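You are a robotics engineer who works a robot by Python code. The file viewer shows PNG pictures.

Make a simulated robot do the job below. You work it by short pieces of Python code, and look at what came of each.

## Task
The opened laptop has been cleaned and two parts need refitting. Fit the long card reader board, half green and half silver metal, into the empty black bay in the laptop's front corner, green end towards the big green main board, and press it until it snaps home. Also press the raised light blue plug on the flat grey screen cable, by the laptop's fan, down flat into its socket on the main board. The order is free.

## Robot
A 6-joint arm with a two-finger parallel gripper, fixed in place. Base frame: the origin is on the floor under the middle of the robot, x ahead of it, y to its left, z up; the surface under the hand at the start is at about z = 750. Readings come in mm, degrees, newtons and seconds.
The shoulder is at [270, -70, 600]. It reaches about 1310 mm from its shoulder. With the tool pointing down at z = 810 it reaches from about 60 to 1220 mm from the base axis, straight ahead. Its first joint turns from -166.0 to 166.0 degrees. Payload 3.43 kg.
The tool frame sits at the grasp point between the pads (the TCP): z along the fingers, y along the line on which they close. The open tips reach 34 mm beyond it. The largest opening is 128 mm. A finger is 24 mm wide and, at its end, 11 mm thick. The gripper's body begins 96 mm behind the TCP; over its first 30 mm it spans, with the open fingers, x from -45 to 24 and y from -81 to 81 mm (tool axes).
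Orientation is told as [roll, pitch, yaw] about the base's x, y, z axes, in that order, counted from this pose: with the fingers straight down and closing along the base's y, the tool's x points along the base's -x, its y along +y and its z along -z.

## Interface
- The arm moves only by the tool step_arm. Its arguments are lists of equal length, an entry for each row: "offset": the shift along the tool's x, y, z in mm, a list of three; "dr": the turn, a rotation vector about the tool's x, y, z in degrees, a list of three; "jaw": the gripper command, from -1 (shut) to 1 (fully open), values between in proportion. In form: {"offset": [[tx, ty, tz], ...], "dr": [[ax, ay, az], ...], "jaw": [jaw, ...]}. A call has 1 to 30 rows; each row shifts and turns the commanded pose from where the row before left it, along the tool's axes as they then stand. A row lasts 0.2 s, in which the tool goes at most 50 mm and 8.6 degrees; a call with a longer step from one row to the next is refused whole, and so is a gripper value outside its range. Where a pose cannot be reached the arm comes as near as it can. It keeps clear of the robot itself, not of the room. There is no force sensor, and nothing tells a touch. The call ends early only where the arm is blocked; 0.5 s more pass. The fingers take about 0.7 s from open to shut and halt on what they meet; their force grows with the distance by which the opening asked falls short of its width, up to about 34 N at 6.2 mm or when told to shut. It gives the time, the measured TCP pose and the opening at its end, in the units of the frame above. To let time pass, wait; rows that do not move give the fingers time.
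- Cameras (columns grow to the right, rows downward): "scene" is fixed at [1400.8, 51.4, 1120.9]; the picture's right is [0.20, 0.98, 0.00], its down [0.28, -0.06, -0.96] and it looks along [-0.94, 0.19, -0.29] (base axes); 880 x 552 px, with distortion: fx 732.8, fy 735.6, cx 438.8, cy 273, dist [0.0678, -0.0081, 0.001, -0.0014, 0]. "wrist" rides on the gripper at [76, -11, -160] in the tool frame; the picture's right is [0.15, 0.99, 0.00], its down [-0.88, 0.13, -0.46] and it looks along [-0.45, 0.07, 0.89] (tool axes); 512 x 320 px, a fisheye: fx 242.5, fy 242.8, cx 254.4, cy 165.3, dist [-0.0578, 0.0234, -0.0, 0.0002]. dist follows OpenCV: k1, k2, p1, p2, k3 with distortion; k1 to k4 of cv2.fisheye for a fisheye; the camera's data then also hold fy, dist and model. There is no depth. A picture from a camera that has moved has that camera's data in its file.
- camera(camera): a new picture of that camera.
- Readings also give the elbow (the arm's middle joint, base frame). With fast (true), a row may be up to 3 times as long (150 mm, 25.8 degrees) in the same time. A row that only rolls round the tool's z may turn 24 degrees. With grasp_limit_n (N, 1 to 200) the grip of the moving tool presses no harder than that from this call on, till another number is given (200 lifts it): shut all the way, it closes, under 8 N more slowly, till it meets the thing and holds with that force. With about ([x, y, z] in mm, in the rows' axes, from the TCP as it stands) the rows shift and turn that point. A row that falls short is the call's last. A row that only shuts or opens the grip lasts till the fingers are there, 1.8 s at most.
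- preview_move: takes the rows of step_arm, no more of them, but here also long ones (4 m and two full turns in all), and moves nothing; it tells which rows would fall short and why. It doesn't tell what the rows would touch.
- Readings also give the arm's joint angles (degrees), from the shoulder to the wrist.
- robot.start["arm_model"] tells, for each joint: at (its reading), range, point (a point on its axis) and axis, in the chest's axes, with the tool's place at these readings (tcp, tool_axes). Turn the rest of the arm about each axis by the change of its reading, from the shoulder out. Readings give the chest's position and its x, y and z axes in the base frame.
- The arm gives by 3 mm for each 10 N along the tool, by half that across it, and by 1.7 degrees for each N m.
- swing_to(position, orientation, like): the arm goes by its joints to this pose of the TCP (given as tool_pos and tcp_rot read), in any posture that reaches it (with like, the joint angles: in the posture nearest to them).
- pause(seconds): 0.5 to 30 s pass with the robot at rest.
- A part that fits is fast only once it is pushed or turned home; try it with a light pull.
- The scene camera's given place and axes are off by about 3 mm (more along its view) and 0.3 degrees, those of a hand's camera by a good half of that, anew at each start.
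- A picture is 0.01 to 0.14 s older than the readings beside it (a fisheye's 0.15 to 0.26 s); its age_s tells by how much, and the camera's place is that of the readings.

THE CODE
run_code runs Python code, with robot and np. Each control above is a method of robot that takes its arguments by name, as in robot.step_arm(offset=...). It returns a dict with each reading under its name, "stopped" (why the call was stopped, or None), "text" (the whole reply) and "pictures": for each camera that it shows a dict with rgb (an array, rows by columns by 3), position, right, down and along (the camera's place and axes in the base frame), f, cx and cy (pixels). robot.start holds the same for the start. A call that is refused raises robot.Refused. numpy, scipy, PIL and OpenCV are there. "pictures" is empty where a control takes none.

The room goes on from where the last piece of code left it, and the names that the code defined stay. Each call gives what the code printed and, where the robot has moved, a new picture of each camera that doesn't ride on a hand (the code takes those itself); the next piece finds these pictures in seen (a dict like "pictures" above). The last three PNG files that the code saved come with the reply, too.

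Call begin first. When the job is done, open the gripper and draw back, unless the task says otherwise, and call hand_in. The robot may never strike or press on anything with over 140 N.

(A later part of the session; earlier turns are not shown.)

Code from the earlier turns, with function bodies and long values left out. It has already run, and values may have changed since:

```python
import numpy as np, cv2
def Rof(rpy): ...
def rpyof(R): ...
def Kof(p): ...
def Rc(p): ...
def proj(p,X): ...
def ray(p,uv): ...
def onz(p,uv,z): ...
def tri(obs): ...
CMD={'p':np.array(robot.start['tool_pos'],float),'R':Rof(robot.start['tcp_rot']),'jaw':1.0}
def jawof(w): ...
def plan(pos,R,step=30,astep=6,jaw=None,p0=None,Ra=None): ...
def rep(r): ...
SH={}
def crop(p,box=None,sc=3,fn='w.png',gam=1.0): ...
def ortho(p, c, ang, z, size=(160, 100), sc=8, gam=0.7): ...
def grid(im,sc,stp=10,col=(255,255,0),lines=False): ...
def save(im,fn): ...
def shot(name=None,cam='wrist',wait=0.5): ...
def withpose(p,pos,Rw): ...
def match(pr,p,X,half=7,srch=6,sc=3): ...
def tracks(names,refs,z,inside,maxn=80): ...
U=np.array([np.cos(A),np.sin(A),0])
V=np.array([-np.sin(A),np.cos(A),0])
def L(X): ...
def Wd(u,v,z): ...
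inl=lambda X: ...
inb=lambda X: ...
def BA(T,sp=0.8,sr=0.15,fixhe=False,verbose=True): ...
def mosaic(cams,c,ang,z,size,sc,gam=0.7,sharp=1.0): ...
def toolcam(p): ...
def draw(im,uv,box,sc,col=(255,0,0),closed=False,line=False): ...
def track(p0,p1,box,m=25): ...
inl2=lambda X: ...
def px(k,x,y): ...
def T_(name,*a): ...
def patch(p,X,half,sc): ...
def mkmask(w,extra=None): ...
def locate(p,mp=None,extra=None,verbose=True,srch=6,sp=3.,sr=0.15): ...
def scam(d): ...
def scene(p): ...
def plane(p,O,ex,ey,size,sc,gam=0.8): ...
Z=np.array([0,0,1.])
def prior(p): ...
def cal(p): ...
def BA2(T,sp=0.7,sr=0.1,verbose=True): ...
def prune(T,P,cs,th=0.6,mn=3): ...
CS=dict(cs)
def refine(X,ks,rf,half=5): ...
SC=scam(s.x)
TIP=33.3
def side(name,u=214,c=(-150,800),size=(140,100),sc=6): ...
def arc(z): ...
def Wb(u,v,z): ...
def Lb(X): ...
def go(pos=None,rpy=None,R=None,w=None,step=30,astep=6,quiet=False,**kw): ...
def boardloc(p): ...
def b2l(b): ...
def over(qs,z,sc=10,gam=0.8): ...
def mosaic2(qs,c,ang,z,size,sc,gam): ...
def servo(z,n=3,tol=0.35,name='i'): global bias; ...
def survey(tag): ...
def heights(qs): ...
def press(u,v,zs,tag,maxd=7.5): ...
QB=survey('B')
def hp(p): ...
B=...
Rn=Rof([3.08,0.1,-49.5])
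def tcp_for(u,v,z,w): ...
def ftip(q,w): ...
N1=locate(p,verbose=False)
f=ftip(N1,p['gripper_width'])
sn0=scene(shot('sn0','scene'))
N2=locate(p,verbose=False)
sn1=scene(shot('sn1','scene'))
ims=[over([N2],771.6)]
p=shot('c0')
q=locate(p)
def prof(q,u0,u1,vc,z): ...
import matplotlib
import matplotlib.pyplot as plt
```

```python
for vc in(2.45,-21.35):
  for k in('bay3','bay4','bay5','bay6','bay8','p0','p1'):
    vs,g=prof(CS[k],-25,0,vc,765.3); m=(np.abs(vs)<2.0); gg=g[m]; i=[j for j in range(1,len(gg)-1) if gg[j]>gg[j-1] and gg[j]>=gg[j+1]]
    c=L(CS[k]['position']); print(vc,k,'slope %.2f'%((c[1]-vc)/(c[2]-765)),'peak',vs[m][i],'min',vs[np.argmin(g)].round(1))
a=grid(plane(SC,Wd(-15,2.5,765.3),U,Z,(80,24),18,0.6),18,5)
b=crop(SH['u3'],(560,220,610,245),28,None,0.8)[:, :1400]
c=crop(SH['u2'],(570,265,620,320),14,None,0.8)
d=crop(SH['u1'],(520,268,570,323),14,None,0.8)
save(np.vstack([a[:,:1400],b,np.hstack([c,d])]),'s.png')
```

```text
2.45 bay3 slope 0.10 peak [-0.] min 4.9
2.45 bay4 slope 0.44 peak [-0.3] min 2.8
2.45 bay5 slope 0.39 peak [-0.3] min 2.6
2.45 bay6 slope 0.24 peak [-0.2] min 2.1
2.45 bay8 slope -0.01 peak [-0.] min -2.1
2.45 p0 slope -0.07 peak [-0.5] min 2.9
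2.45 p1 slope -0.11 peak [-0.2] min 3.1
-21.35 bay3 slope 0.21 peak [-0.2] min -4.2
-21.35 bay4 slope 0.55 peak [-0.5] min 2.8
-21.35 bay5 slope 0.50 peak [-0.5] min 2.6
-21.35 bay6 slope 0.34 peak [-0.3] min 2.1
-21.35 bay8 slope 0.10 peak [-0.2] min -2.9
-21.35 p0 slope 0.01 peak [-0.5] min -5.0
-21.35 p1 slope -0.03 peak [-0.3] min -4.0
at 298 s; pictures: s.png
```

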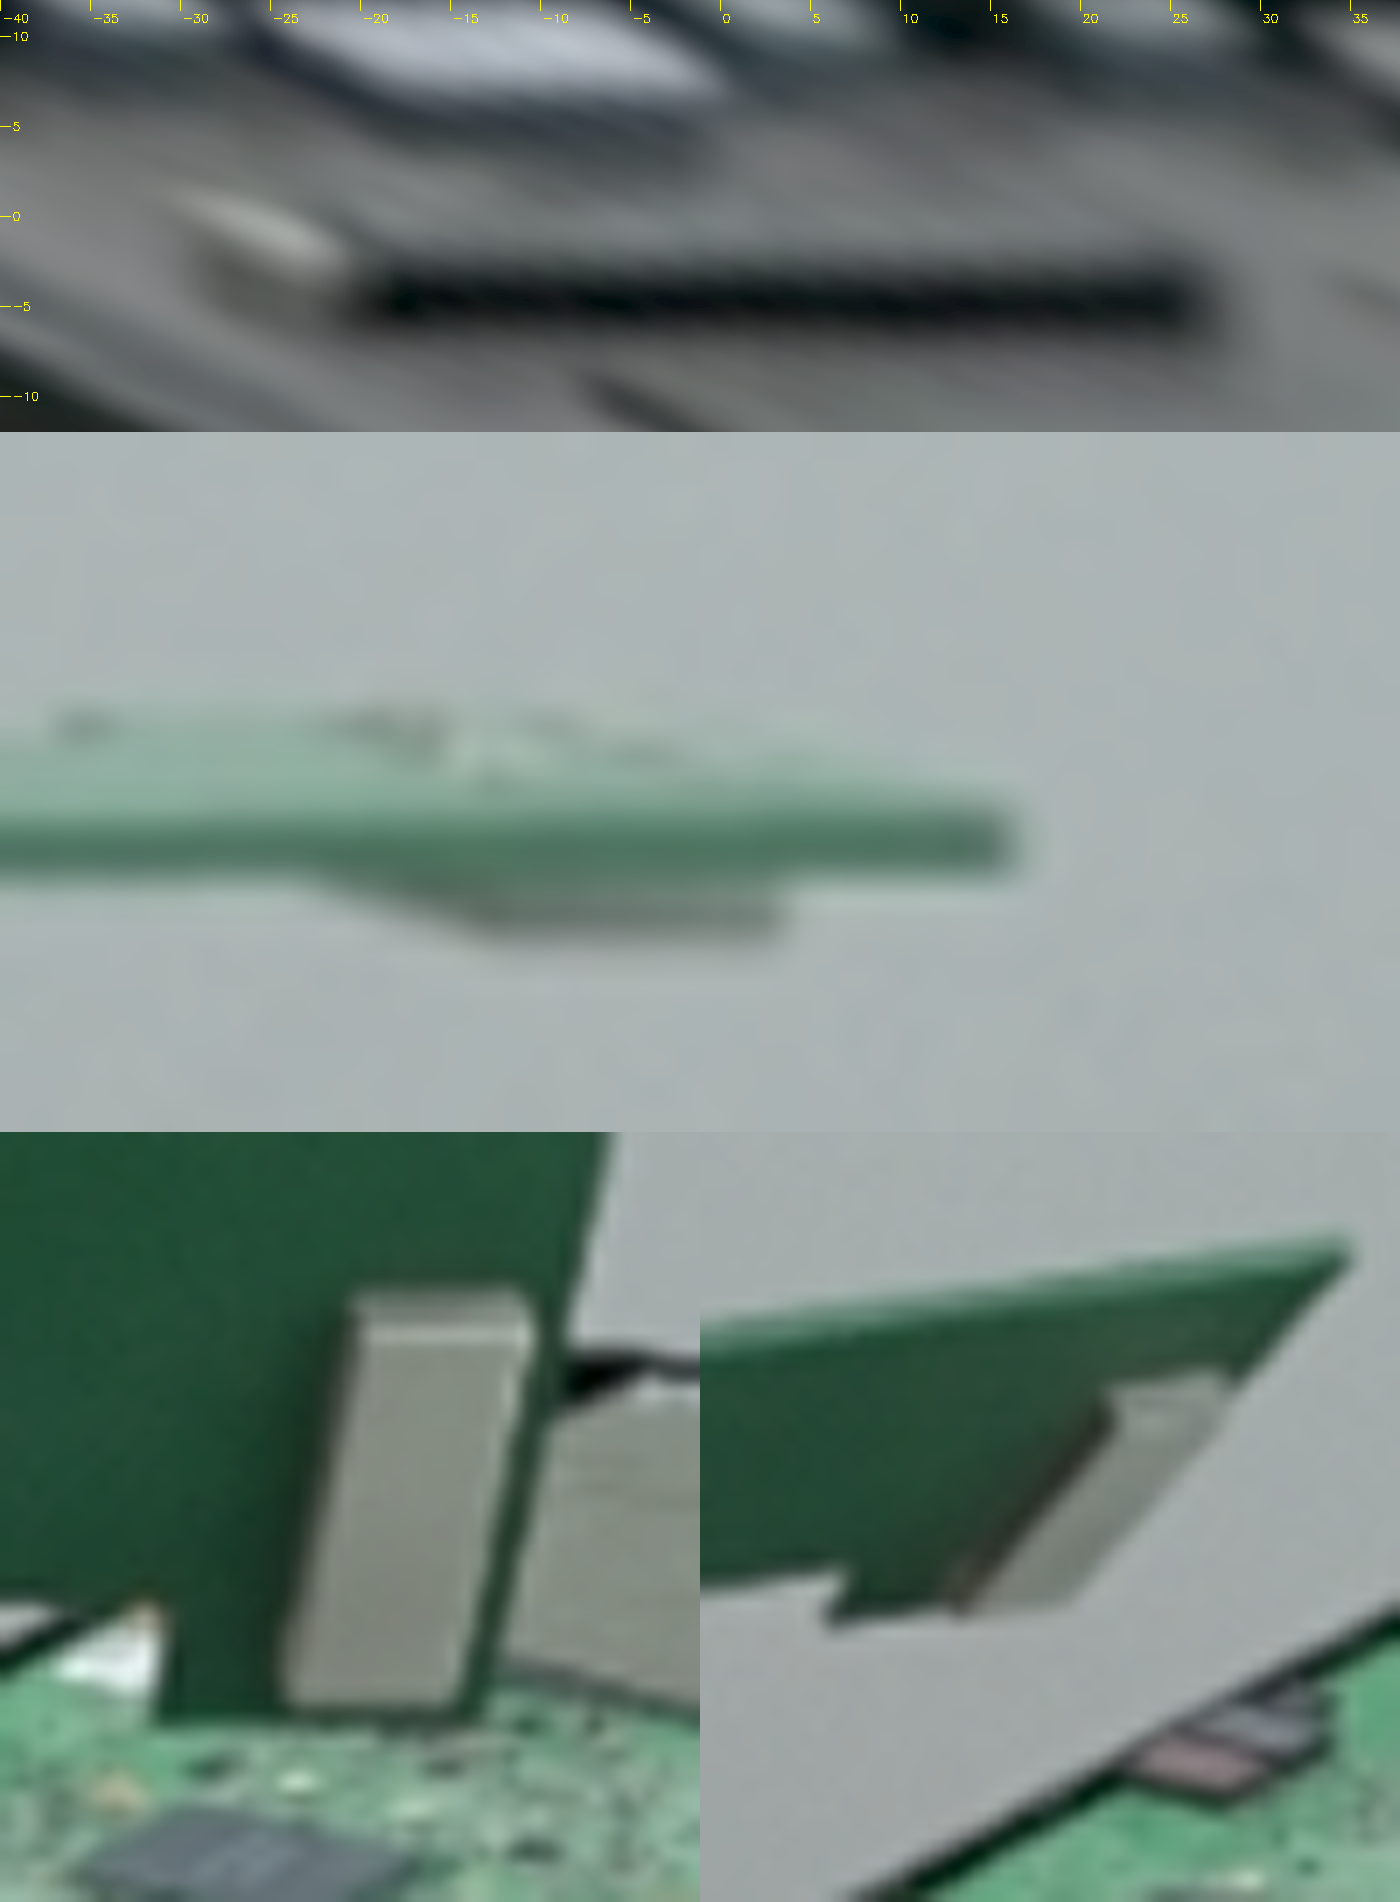

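```python
for k in('spg','sps'): print(k,{n:np.round(track(hp(SH['As']),hp(SH[k]),bx,4)[0],2).tolist() for n,bx in B.items() if n in('silver','green','mid','label')})
go(Wd(-20,-10.7,790+TIP),[0.08,0.1,-49.58],w=42,quiet=True)
go(Wd(-20,-10.7,778+TIP),step=5,quiet=True)
tgt=np.array([-20.,-9.4]); bias=np.array([-0.2,1.4,0.0])
q=servo(774,n=2,tol=0.4,name='m')
zc=771.9
for i in range(8):
    q=servo(zc,n=1,name='m'); e=q['tp'][2]-TIP
    if 771.0<e<771.65: break
    zc+=-0.7 if e>771.5 else 0.7
s00=scene(shot('so_','scene'))
r=go(w=0,grasp_limit_n=6); rep(robot.pause(seconds=1.5))
p=shot('o1'); O1=locate(p); s0=scene(shot('so0','scene'))
save(over([O1],771.9),'o.png')
```

```text
spg {'silver': [0.3100000023841858, -0.23999999463558197], 'green': [-1.659999966621399, 0.9200000166893005], 'label': [0.05000000074505806, -0.03999999910593033], 'mid': [0.11999999731779099, -0.20000000298023224]}
sps {'silver': [0.0, -0.0], 'green': [-0.029999999329447746, -0.23000000417232513], 'label': [0.10999999940395355, -0.05000000074505806], 'mid': [0.3799999952316284, -0.27000001072883606]}
774 seen [-20.12  -8.77 773.85] e [-0.12  0.63 -0.15] rpy [ -0.11  -0.06 -49.5 ]
774 seen [-19.14  -9.66 774.13] e [ 0.86 -0.26  0.13] rpy [ -0.09  -0.04 -49.49]
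771.9 seen [-19.91  -9.51 772.76] e [ 0.09 -0.11  0.86] rpy [ -0.08  -0.06 -49.5 ]
771.1999999999999 seen [-19.62  -9.62 772.16] e [ 0.38 -0.22  0.96] rpy [ -0.09  -0.06 -49.48]
770.4999999999999 seen [-20.73  -9.33 770.7 ] e [-0.73  0.07  0.2 ] rpy [ -0.1   -0.05 -49.51]
771.1999999999999 seen [-20.37  -9.41 770.88] e [-0.37 -0.01 -0.32] rpy [ -0.08   0.01 -49.5 ]
771.9 seen [-19.66  -9.5  771.92] e [ 0.34 -0.1   0.02] rpy [ -0.1   -0.07 -49.49]
771.1999999999999 seen [-19.92  -8.74 771.19] e [ 0.08  0.66 -0.01] rpy [ -0.1   -0.03 -49.51]
t 310.5 pos [580.0, 326.3, 803.9] rot [-0.3, 0.0, -49.5] w 33.2 err [-1.2 -0.9 -0.6] stop None
t 312.0 pos [579.9, 326.6, 804.2] rot [-0.3, 0.0, -49.5] w 33.5 err [-1.3 -0.6 -0.3] stop None
n 92 rms 0.16 cmd [-19.82 -10.92 804.5 ] seen [-19.43  -8.97 804.48] drot [-0.35  0.12  0.09] read [-19.4   -9.51 804.2 ]
at 313 s; pictures: scene, o.png
```

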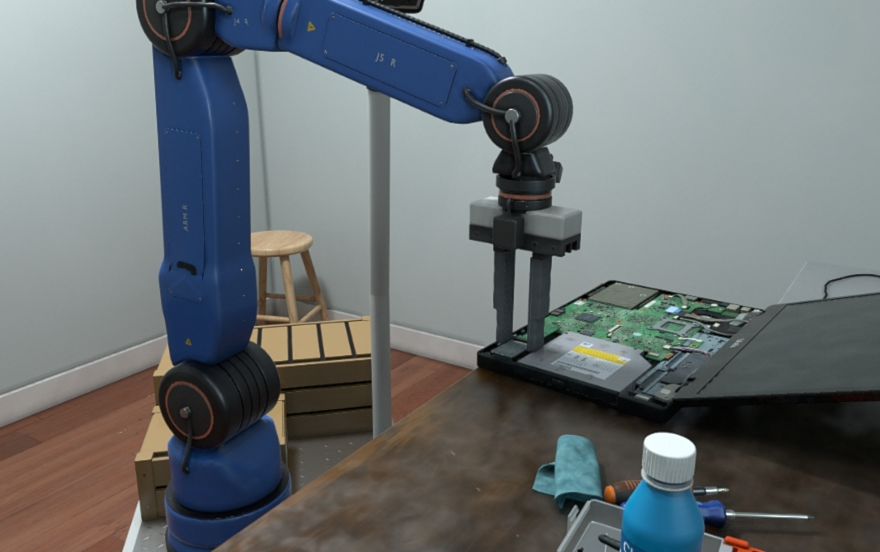

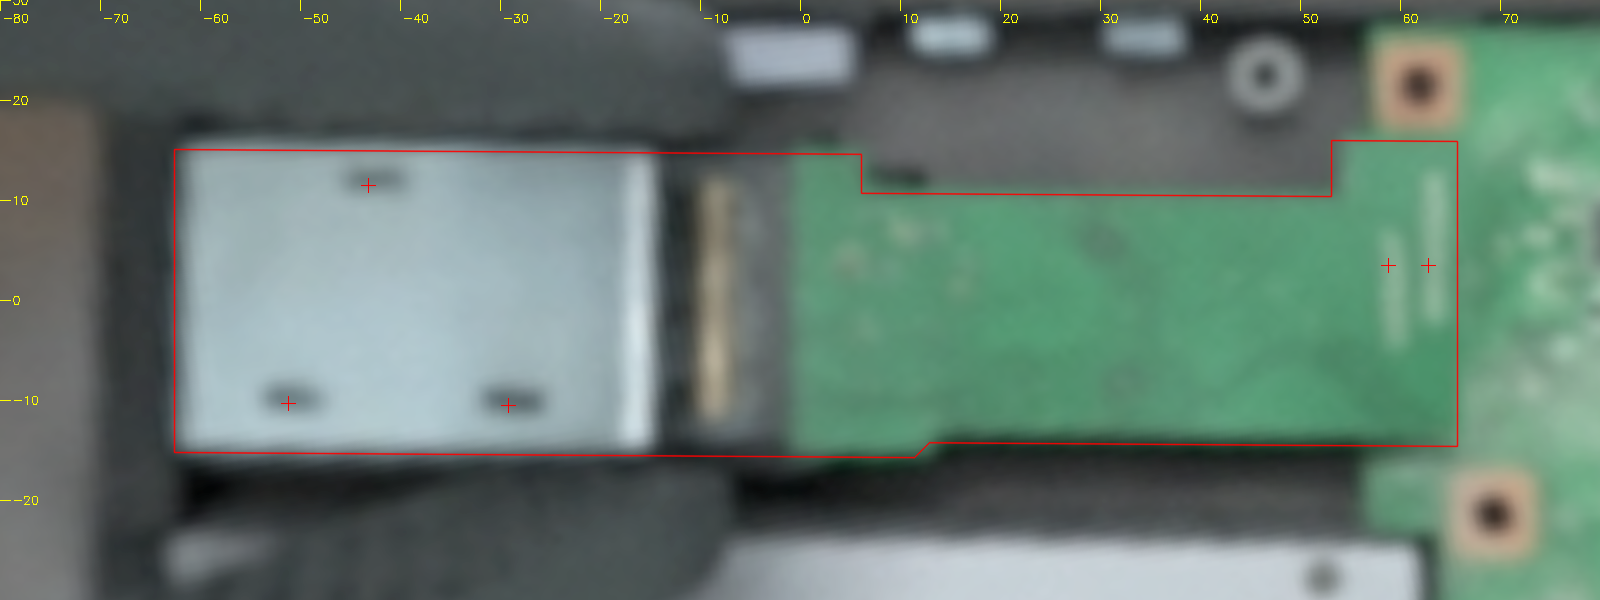

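```python
for i in range(2):
    go(CMD['p']+[0,0,1.1],quiet=True)
    p=shot(f'o{i+2}'); O2=locate(p); s1=scene(shot(f'so{i+1}','scene'))
    print('w',p['gripper_width'],'hand',track(hp(s0),hp(s1),(470,195,582,258),5)[0],{k:np.round(track(hp(s0),hp(s1),bx,4)[0],2).tolist() for k,bx in B.items() if k in('silver','green','label')})
save(np.hstack([crop(s,(480,315,570,370),10,None,0.6) for s in(s0,s1)]),'s.png')
```

```text
n 92 rms 0.16 cmd [-19.82 -10.92 805.6 ] seen [-19.67  -8.23 805.66] drot [-0.33  0.09  0.08] read [-19.22  -9.   805.2 ]
w 33.5 hand [-0.64 -1.1 ] {'silver': [-0.25, -1.0499999523162842], 'green': [-1.2200000286102295, -0.550000011920929], 'label': [0.019999999552965164, -0.05999999865889549]}
n 92 rms 0.18 cmd [-19.82 -10.92 806.7 ] seen [-19.48  -8.89 806.39] drot [-0.33  0.07  0.08] read [-19.45  -8.66 806.5 ]
w 33.5 hand [-0.06 -1.64] {'silver': [0.46000000834465027, -1.5800000429153442], 'green': [-0.8899999856948853, -0.6899999976158142], 'label': [0.05000000074505806, -0.03999999910593033]}
at 316 s; pictures: scene, s.png
```

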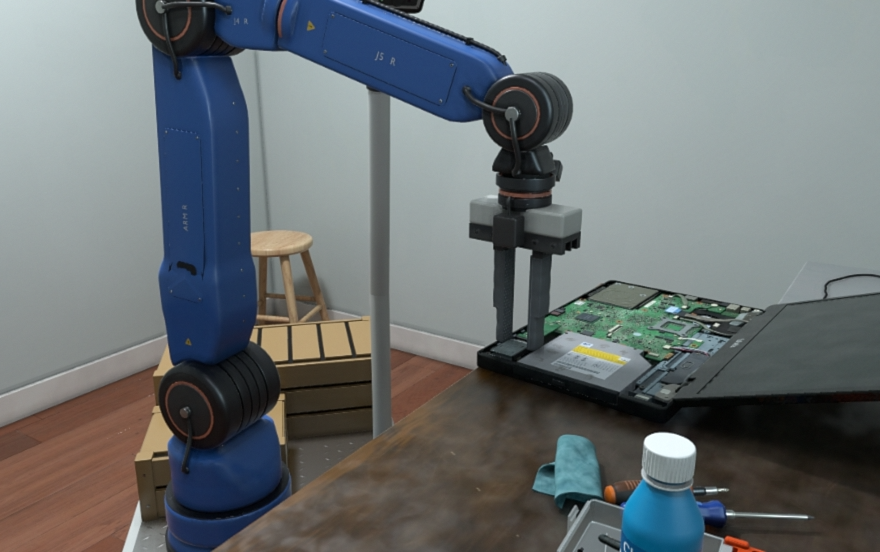

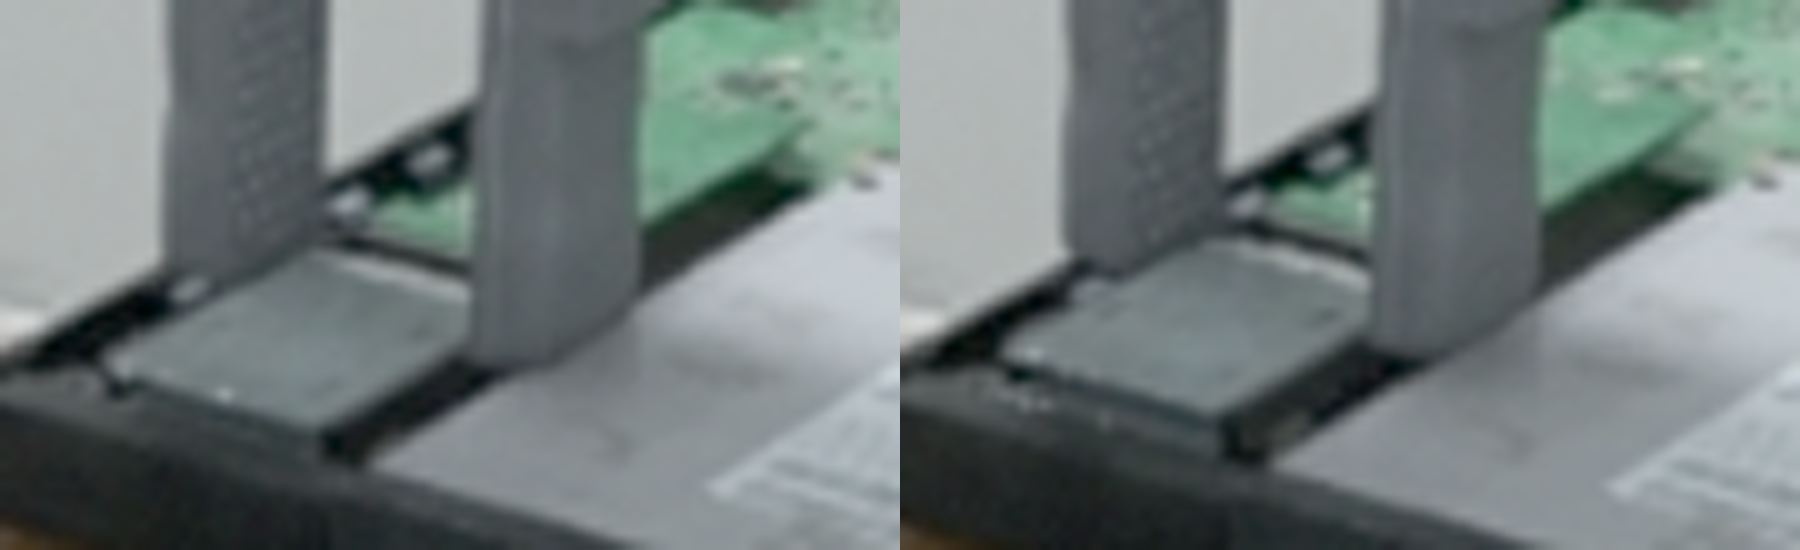

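```python
go(grasp_limit_n=2.5,quiet=True); robot.pause(seconds=1.5)
go(CMD['p']+[0,0,0.9],quiet=True)
s2=scene(shot('so3','scene')); print('2.5N: w',s2['gripper_width'],'hand',track(hp(s0),hp(s2),(470,195,582,258),5)[0],'silver',track(hp(s0),hp(s2),B['silver'],5)[0])
go(grasp_limit_n=6,quiet=True)
tgt=np.array([-19.9,-9.45]); bias=np.array([0.2,1.9,0.0])
ok=False
for zc in (773,772.2,771.4,772.1,771.3,772.1,771.3,772.1,771.3):
    q=servo(zc,n=1,name='m'); s=L(q['tp'])-[0,0,TIP]
    if s[2]<772.0 and np.abs(s[:2]-tgt).max()<0.35: ok=True; break
print(ok); save(over([q],q['tp'][2]-TIP+0.7),'o.png')
```

```text
2.5N: w 33.7 hand [ 0.39 -2.43] silver [ 0.88 -2.12]
773 seen [-19.85 -10.11 773.  ] e [ 0.05 -0.66  0.  ] rpy [ -0.04  -0.34 -49.51]
772.2 seen [-20.12  -9.36 772.12] e [-0.22  0.09 -0.08] rpy [  0.02  -0.35 -49.5 ]
771.4 seen [-19.78  -9.4  771.56] e [0.12 0.05 0.16] rpy [ -0.03  -0.34 -49.51]
True
at 323 s; pictures: scene, o.png
```

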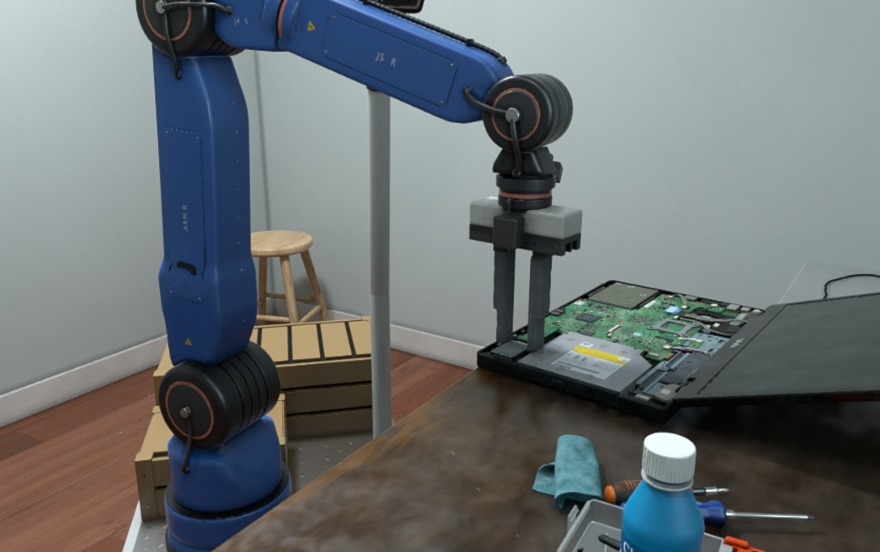

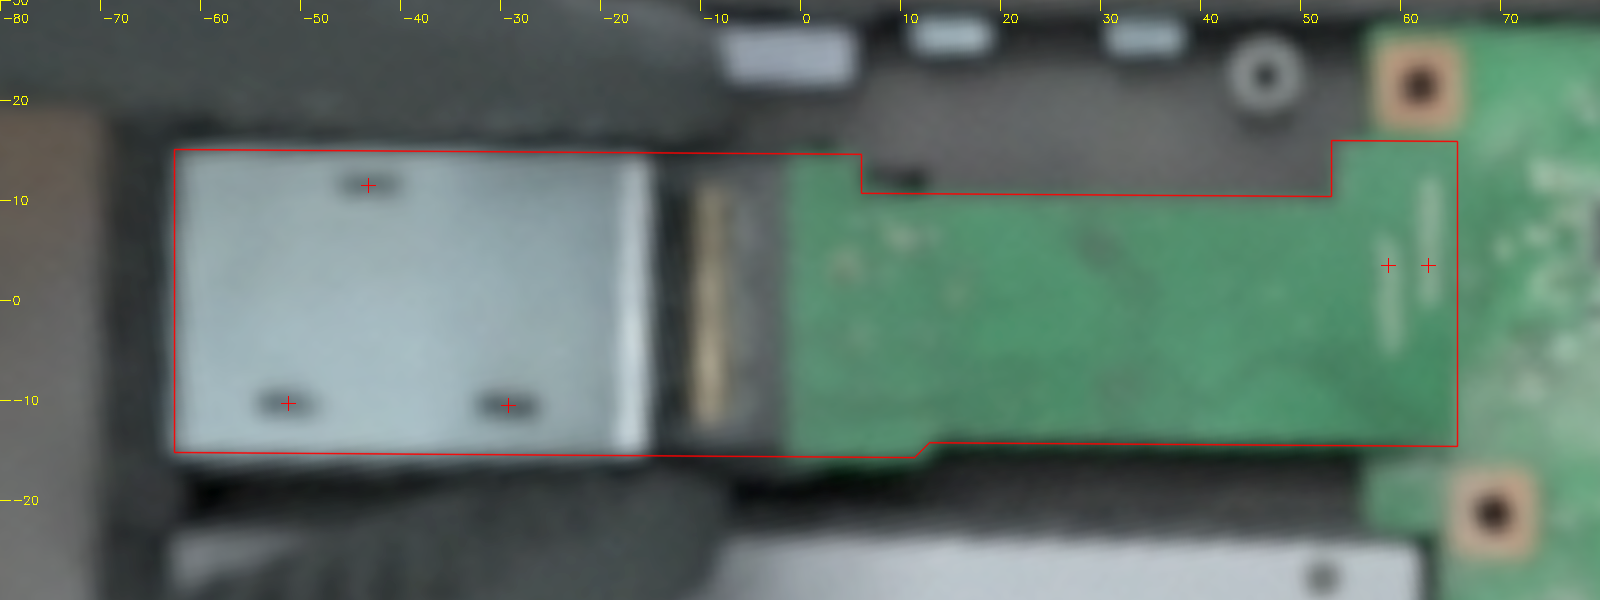

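```python
go(w=39,grasp_limit_n=200,quiet=True); robot.pause(seconds=0.5)
go(CMD['p']+[0,0,12],step=3,quiet=True)
def park(tag):
    go(Wd(-20,-10,822),[0.08,0.1,-49.58],w=128,step=15,quiet=True); robot.pause(seconds=0.5)
    q=locate(shot(tag),verbose=False); q['mask']=mkmask(128)
    go(Wd(60,-9.5,900),quiet=True); s=scene(shot(tag+'s','scene')); return q,s
def cmp(a,b):
    print('scene',{k:np.round(track(hp(a[1]),hp(b[1]),bx,4)[0].astype(float),2).tolist() for k,bx in B.items() if k in('silver','mid','green','label')})
    out=[]
    for bb in [(-48.6,10.4),(-56.6,-11.4),(-34.6,-11.5),(-15,0),(0.7,10),(47.7,10)]:
        l=b2l(np.array([bb]))[0]; X=Wd(l[0],l[1],771.8); m=match(a[0],b[0],X,half=6,srch=3)
        out.append((L(onz(b[0],m[0],771.8)[0])-L(X))[:2].round(2).tolist() if m else None)
    print('wrist',out)
D0=park('D0')
go(Wd(55,-8.5,830),[0.08,0.1,-49.58],w=0,quiet=True)
PG3=press(55,-8.5,[774,772.5,771.5,770,768,766,764.5],'pg3',7)
go(Wd(55,-8.5,782+TIP),step=3,quiet=True); go(Wd(55,-8.5,825),step=8,quiet=True)
D1=park('D1'); cmp(D0,D1)
go(Wd(-20,-10.5,830),[0.08,0.1,-49.58],w=0,quiet=True)
PS3=press(-28,-10.5,[774.5,773,772,770,768,766.5],'ps3',5.5)
go(Wd(-28,-10.5,782+TIP),step=3,quiet=True); go(Wd(-28,-10.5,825),step=8,quiet=True)
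D2=park('D2'); cmp(D1,D2); print('vs first seat'); cmp((QB[0],SH['Bs']),D2)
save(np.vstack([over([D0[0]],771.8),over([D2[0]],771.8)]),'o.png')
```

```text
774 tip seen [ 54.67  -6.87 772.46] over -1.54 read 773.8 [ -0.04  -0.04 -49.46]
772.5 tip seen [ 55.06  -7.02 771.92] over -0.58 read 771.3 [ -0.01  -0.01 -49.45]
771.5 tip seen [ 54.74  -6.97 771.83] over 0.33 read 771.2 [  0.02  -0.02 -49.46]
770 tip seen [ 54.87  -7.04 771.72] over 1.72 read 771.1 [  0.03  -0.03 -49.46]
768 tip seen [ 54.81  -7.23 771.61] over 3.61 read 771.0 [ -0.04   0.03 -49.47]
766 tip seen [ 54.7   -7.43 771.58] over 5.58 read 771.9 [ -0.02   0.04 -49.51]
764.5 tip seen [ 54.75  -7.45 771.48] over 6.98 read 771.8 [  0.08  -0.02 -49.52]
scene {'silver': [0.4, 0.13], 'green': [0.18, -0.03], 'label': [0.04, -0.05], 'mid': [0.14, 0.09]}
wrist [[0.09, -0.63], [0.05, -0.63], [0.01, -0.51], None, [-0.09, -0.41], [-0.02, -0.43]]
774.5 tip seen [-28.77  -8.78 774.07] over -0.43 read 773.5 [  0.07  -0.02 -49.48]
773 tip seen [-28.42  -8.78 772.34] over -0.66 read 772.7 [  0.1   -0.01 -49.48]
772 tip seen [-28.44  -9.14 772.06] over 0.06 read 772.4 [  0.1   -0.03 -49.49]
770 tip seen [-28.39  -9.11 772.12] over 2.12 read 772.3 [  0.11  -0.02 -49.49]
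768 tip seen [-28.33  -9.11 772.09] over 4.09 read 772.3 [  0.13  -0.   -49.48]
766.5 tip seen [-28.28  -9.15 772.02] over 5.52 read 772.2 [  0.16   0.01 -49.46]
scene {'silver': [0.2, -0.18], 'green': [-0.46, -0.02], 'label': [0.05, -0.06], 'mid': [0.01, -0.26]}
wrist [[0.01, 0.39], [0.43, 0.39], [0.05, 0.36], [0.35, 0.98], [0.36, 0.21], [0.41, 0.49]]
vs first seat
scene {'silver': [-0.43, 0.33], 'green': [-0.01, 0.09], 'label': [0.08, -0.04], 'mid': [-0.56, 0.39]}
wrist [[-0.5, 0.32], [-0.48, 0.6], [-0.92, 0.36], [-0.7, 3.26], [-0.43, 0.08], [-0.99, -0.24]]
at 360 s; pictures: scene, o.png
```

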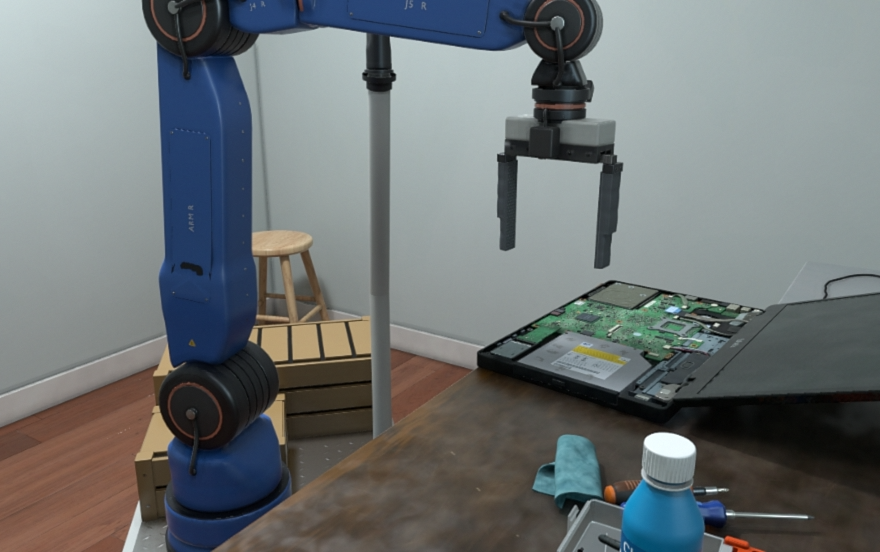

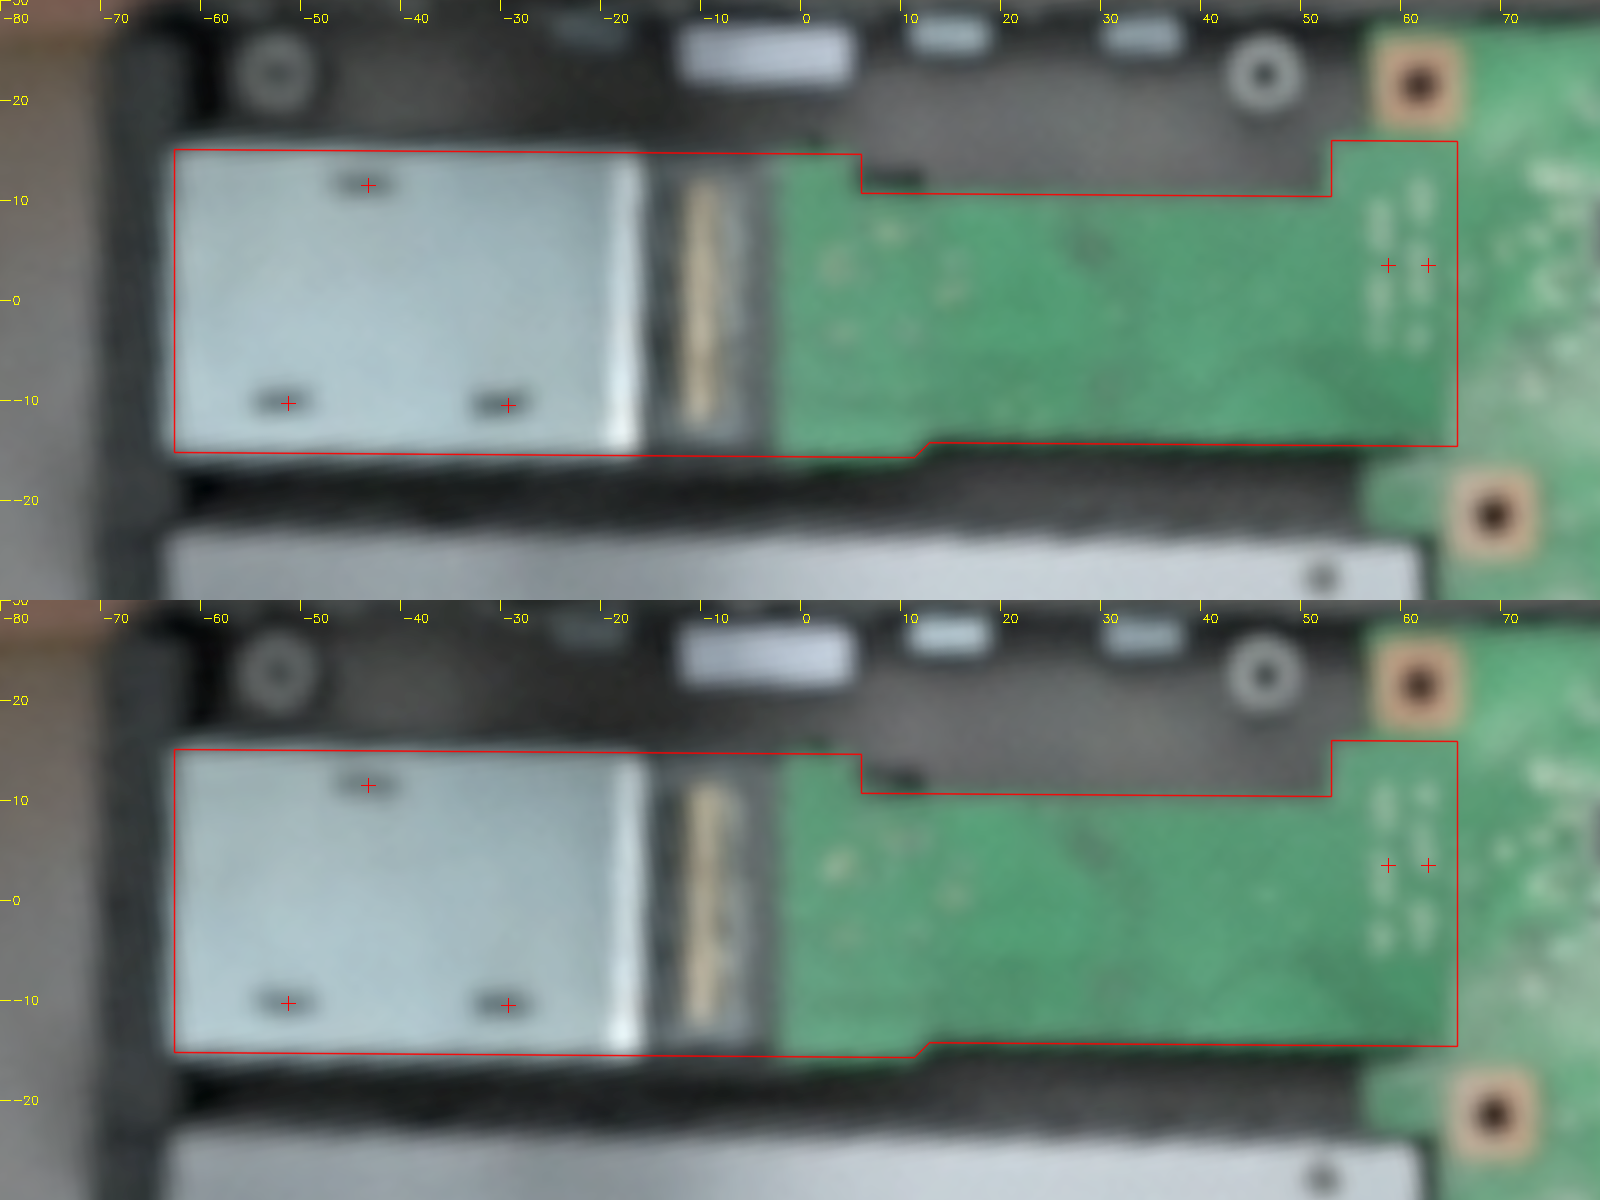

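```python
def pulltest(tag,force=2.5,lifts=(1.0,),vc=-9.35):
    global tgt,bias
    go(Wd(-20,-10.7,790+TIP),[0.08,0.1,-49.58],w=37.5,quiet=True,grasp_limit_n=200)
    go(Wd(-20,-10.7,778+TIP),step=5,quiet=True)
    tgt=np.array([-20.,vc]); bias=np.array([0.0,1.5,0.0])
    q=servo(774,n=2,tol=0.4,name='m'); zc=771.9
    for i in range(8):
        q=servo(zc,n=1,name='m'); e=q['tp'][2]-TIP
        if 770.8<e<771.45: break
        zc+=-0.7 if e>771.2 else 0.7
    sa=scene(shot(tag+'a','scene'))
    r=go(w=0,grasp_limit_n=force,quiet=True); robot.pause(seconds=1.5)
    p=shot(tag+'w0'); q=locate(p); s0=scene(shot(tag+'0','scene')); print('w',p['gripper_width'],'on closing: silver',track(hp(sa),hp(s0),B['silver'],4)[0])
    for i,l in enumerate(lifts):
        go(CMD['p']+[0,0,l],quiet=True)
        p=shot(f'{tag}w{i+1}'); q=locate(p); s1=scene(shot(f'{tag}{i+1}','scene'))
        hd=track(hp(s0),hp(s1),(470,195,582,258),5)[0]
        print('w',p['gripper_width'],'hand',hd,{k:np.round(track(hp(s0),hp(s1),bx,4)[0].astype(float),2).tolist() for k,bx in B.items() if k in('silver','green','label')})
        if hd[1]<-0.7: break
    save(np.hstack([crop(s,(480,315,570,370),10,None,0.6) for s in(s0,s1)]),'s.png')
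pulltest('t3',2.5,(1.0,0.8))
```

```text
774 seen [-19.68  -8.9  773.66] e [ 0.32  0.45 -0.34] rpy [  0.13  -0.15 -49.47]
774 seen [-19.69  -8.96 773.71] e [ 0.31  0.39 -0.29] rpy [  0.14  -0.14 -49.47]
771.9 seen [-20.73  -9.48 772.84] e [-0.73 -0.13  0.94] rpy [  0.12  -0.15 -49.48]
771.1999999999999 seen [-20.01  -9.44 770.78] e [-0.01 -0.09 -0.42] rpy [  0.17  -0.15 -49.48]
771.9 seen [-19.65  -9.49 771.61] e [ 0.35 -0.14 -0.29] rpy [  0.06  -0.2  -49.49]
771.1999999999999 seen [-19.67  -9.52 771.61] e [ 0.33 -0.17  0.41] rpy [  0.05  -0.2  -49.48]
770.4999999999999 seen [-19.39  -8.95 770.31] e [ 0.61  0.4  -0.19] rpy [  0.33  -0.17 -49.47]
771.1999999999999 seen [-19.9   -9.59 770.53] e [ 0.1  -0.24 -0.67] rpy [  0.19  -0.16 -49.5 ]
771.9 seen [-20.58  -9.55 772.15] e [-0.58 -0.2   0.25] rpy [  0.11  -0.21 -49.51]
771.1999999999999 seen [-20.29  -9.56 771.23] e [-0.29 -0.21  0.03] rpy [  0.16  -0.17 -49.49]
n 91 rms 0.18 cmd [-19.77 -11.16 804.5 ] seen [-20.26  -8.93 804.65] drot [-0.3  -0.11  0.11] read [-20.34 -10.14 804.1 ]
w 34.0 on closing: silver [ 0.03 -0.06]
n 90 rms 0.16 cmd [-19.77 -11.16 805.5 ] seen [-20.34  -9.36 806.27] drot [-0.27 -0.03  0.1 ] read [-20.71  -8.89 805.9 ]
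w 21.0 hand [ 1.31 -1.43] {'silver': [0.28, -0.04], 'green': [0.08, 0.04], 'label': [0.04, -0.05]}
at 380 s; pictures: scene, s.png
```

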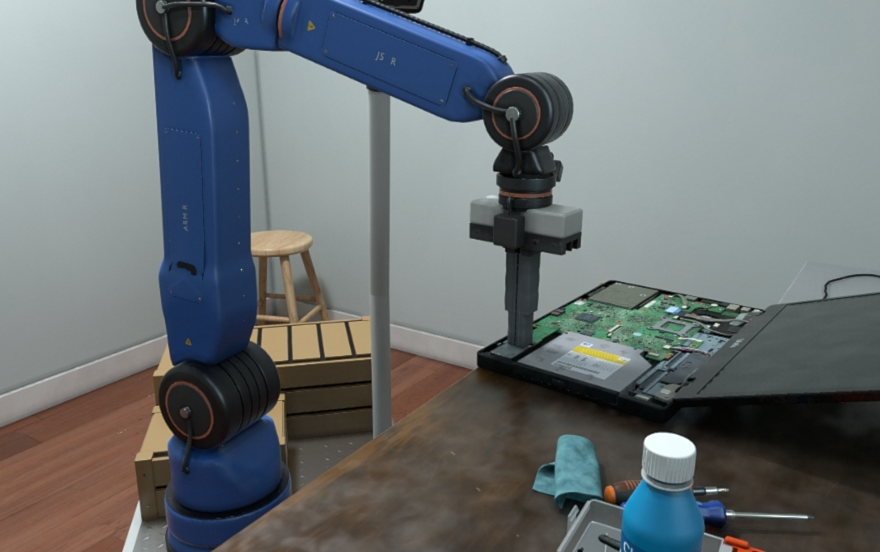

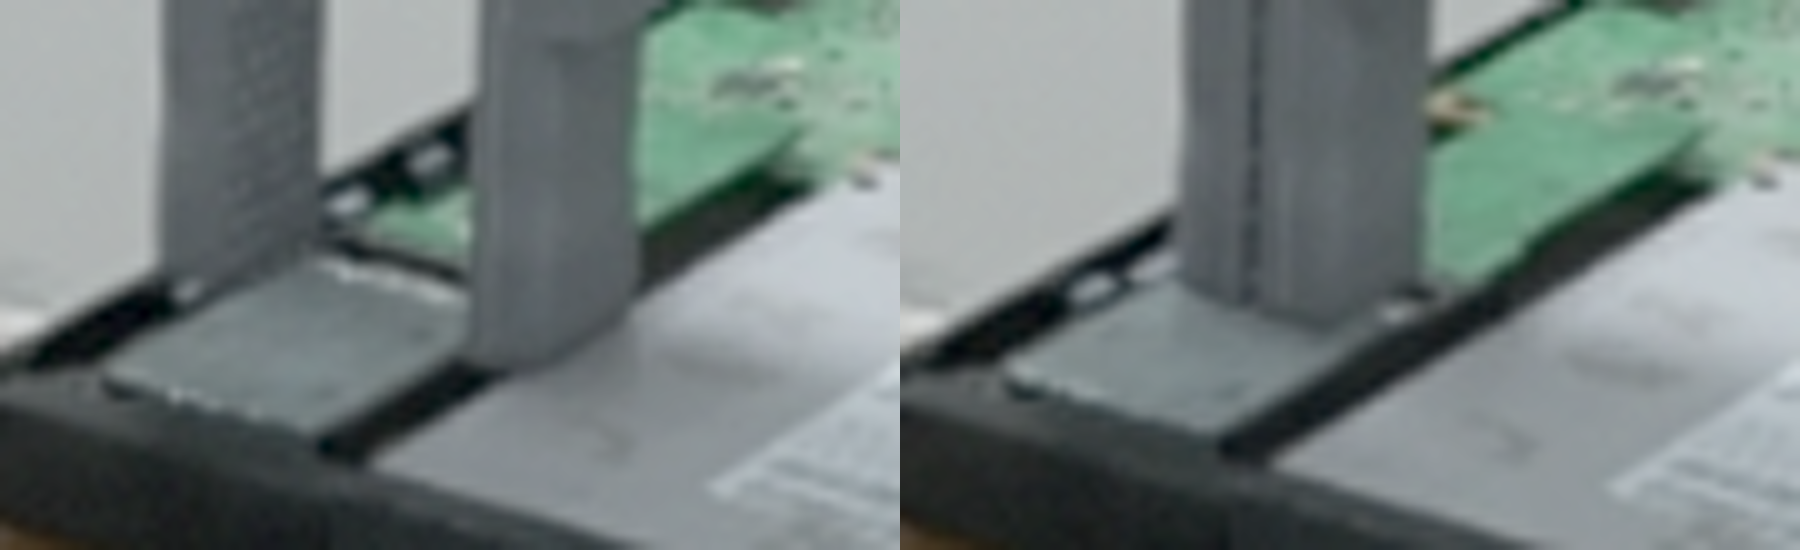

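```python
for k in('sk0','sk1','sm0','t30'): print(k,'hand px vs loose validation grip',track(hp(SH['so0']),hp(SH[k]),(470,195,582,258),5)[0])
go(CMD['p']+[0,0,18],step=4,quiet=True,grasp_limit_n=200)
def seesaw(tag,R,cp,u,v,zs,maxover=1.3):
    f=lambda z:Wd(u,v,z)-R@np.array(cp)
    go(f(792),R=R,w=0,step=15,astep=4,quiet=True); go(f(777),step=5,quiet=True)
    p=shot(tag+'w'); q=locate(p,verbose=False); c=L(q['tp']+q['tR']@np.array(cp)); print('corner',c)
    d=np.array([u,v,777])-c; dW=d[0]*U+d[1]*V+d[2]*Z*0.6
    s0=scene(shot(tag+'s','scene')); q0=q
    for z in zs:
        go(f(z)+dW,step=2,quiet=True)
        p=shot(f'{tag}w{z}'); q=locate(p,verbose=False); c=L(q['tp']+q['tR']@np.array(cp)); s1=scene(shot(f'{tag}s{z}','scene'))
        tr={k:np.round(track(hp(s0),hp(s1),bx,6)[0].astype(float),2).tolist() for k,bx in B.items() if k in('silver','green','mid')}
        print(z,'corner',c,'over %.2f'%(c[2]-z),tr)
        if c[2]-z>maxover or c[2]<770.3: break
    save(np.hstack([crop(s,(480,315,570,370),10,None,0.6) for s in(s0,s1)]),'s.png')
    save(np.vstack([over([q0],771.8),over([q],771.8)]),'o.png')
seesaw('sa',Rof([0.08,15,-49.5]),(-12,0,TIP),-60,-9.4,[773.5,772.5,771.6,770.8,770.0,769.3])
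```

```text
sk0 hand px vs loose validation grip [-0.87  0.45]
sk1 hand px vs loose validation grip [-0.6  -0.75]
sm0 hand px vs loose validation grip [ 0.27 -0.44]
t30 hand px vs loose validation grip [-0.71 -0.11]
corner [-60.81  -8.7  778.1 ]
773.5 corner [-60.05  -8.41 773.82] over 0.32 {'silver': [0.18, 0.24], 'green': [-0.25, 0.01], 'mid': [0.1, -0.05]}
772.5 corner [-59.68  -8.48 772.52] over 0.02 {'silver': [0.08, 0.3], 'green': [-0.24, -0.01], 'mid': [0.11, -0.09]}
771.6 corner [-59.51  -8.45 771.97] over 0.37 {'silver': [0.05, 0.25], 'green': [-0.76, -0.21], 'mid': [0.15, -0.33]}
770.8 corner [-60.09  -9.04 770.44] over -0.36 {'silver': [0.59, 0.98], 'green': [-6.48, -1.18], 'mid': [-0.51, -2.28]}
770.0 corner [-59.9   -8.98 770.06] over 0.06 {'silver': [-6.68, 4.5], 'green': [-7.89, -1.56], 'mid': [-0.72, -2.85]}
at 392 s; pictures: scene, s.png, o.png
```

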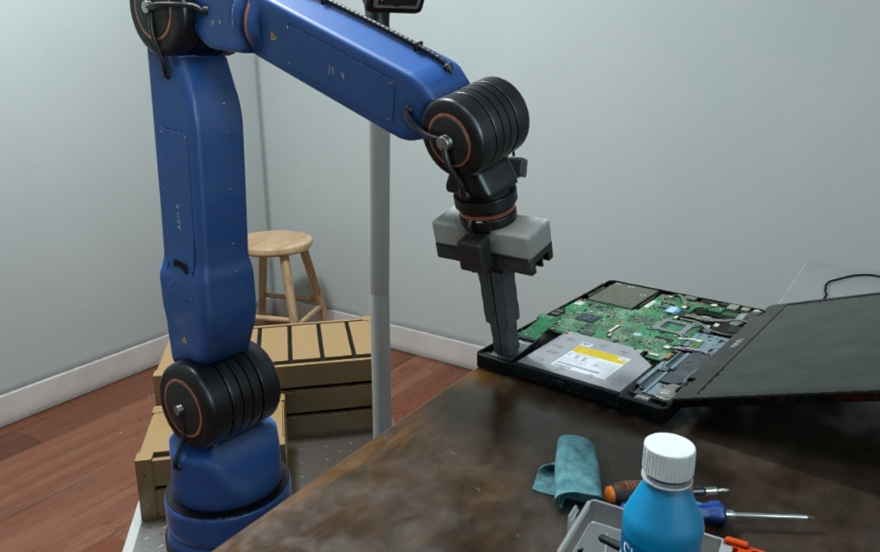

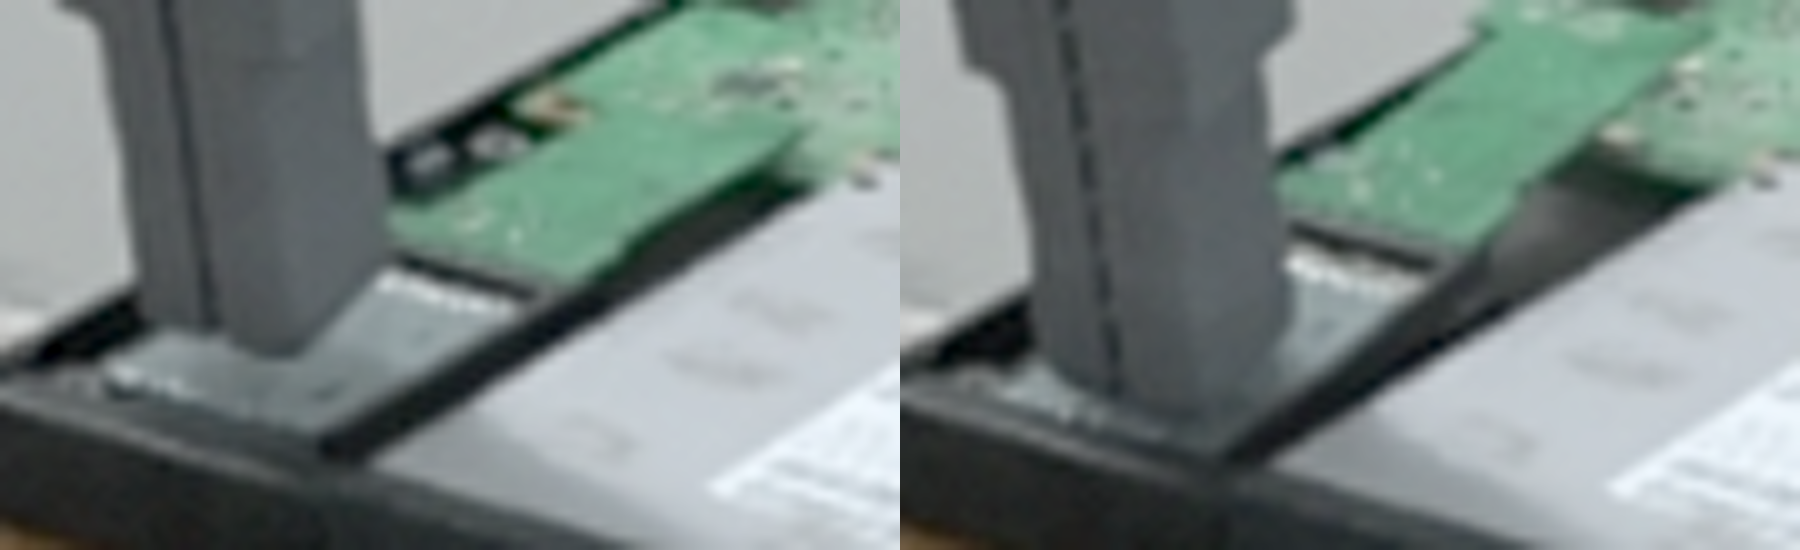

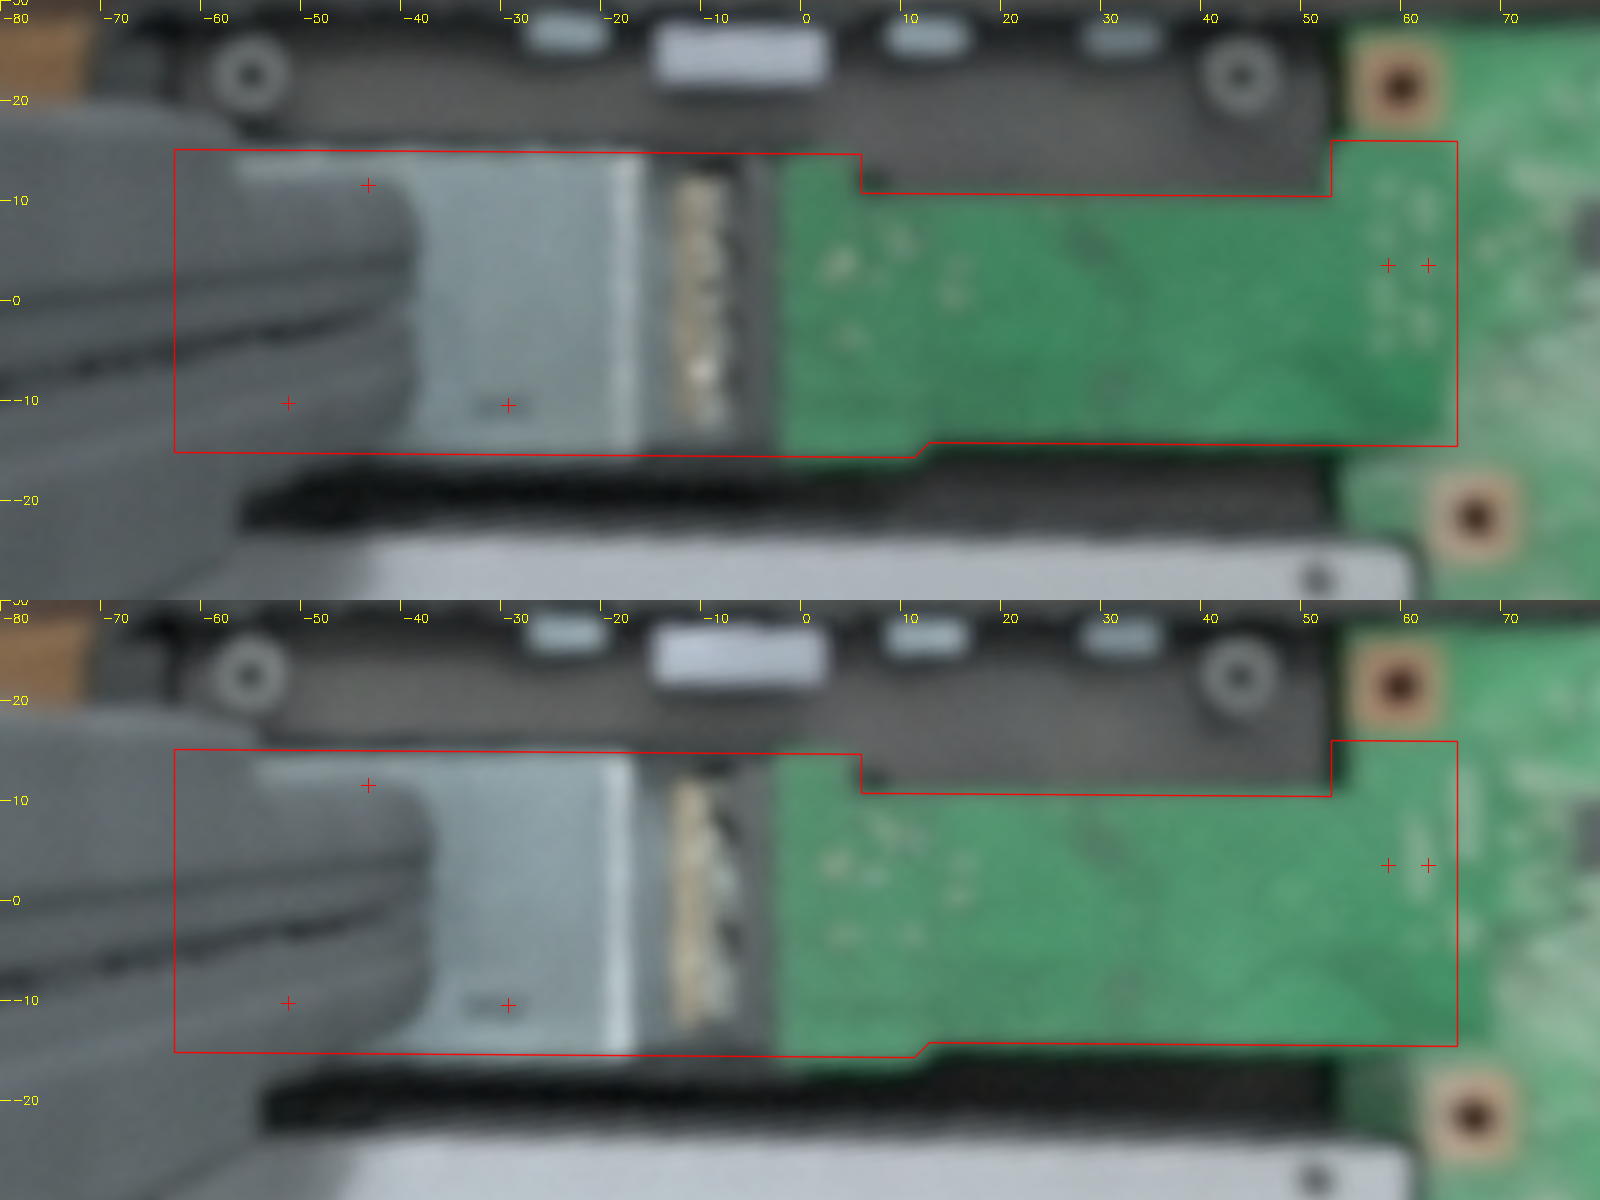

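```python
go(CMD['p']+[0,0,3],step=0.5,quiet=True)
go(CMD['p']+[0,0,20],step=5,quiet=True)
D3=park('D3'); cmp(D2,D3)
save(np.vstack([over([D2[0]],771.8),over([D3[0]],771.8)]),'o.png')
crop(D3[1],(470,305,610,392),10,'s.png',0.6);
```

```text
scene {'silver': [-0.11, -0.05], 'green': [0.43, -0.04], 'label': [0.01, -0.04], 'mid': [0.03, 0.03]}
wrist [[0.15, 0.4], [-0.52, 0.47], [-0.23, 0.06], None, [-0.2, -0.26], [-0.12, -0.86]]
at 399 s; pictures: scene, o.png, s.png
```

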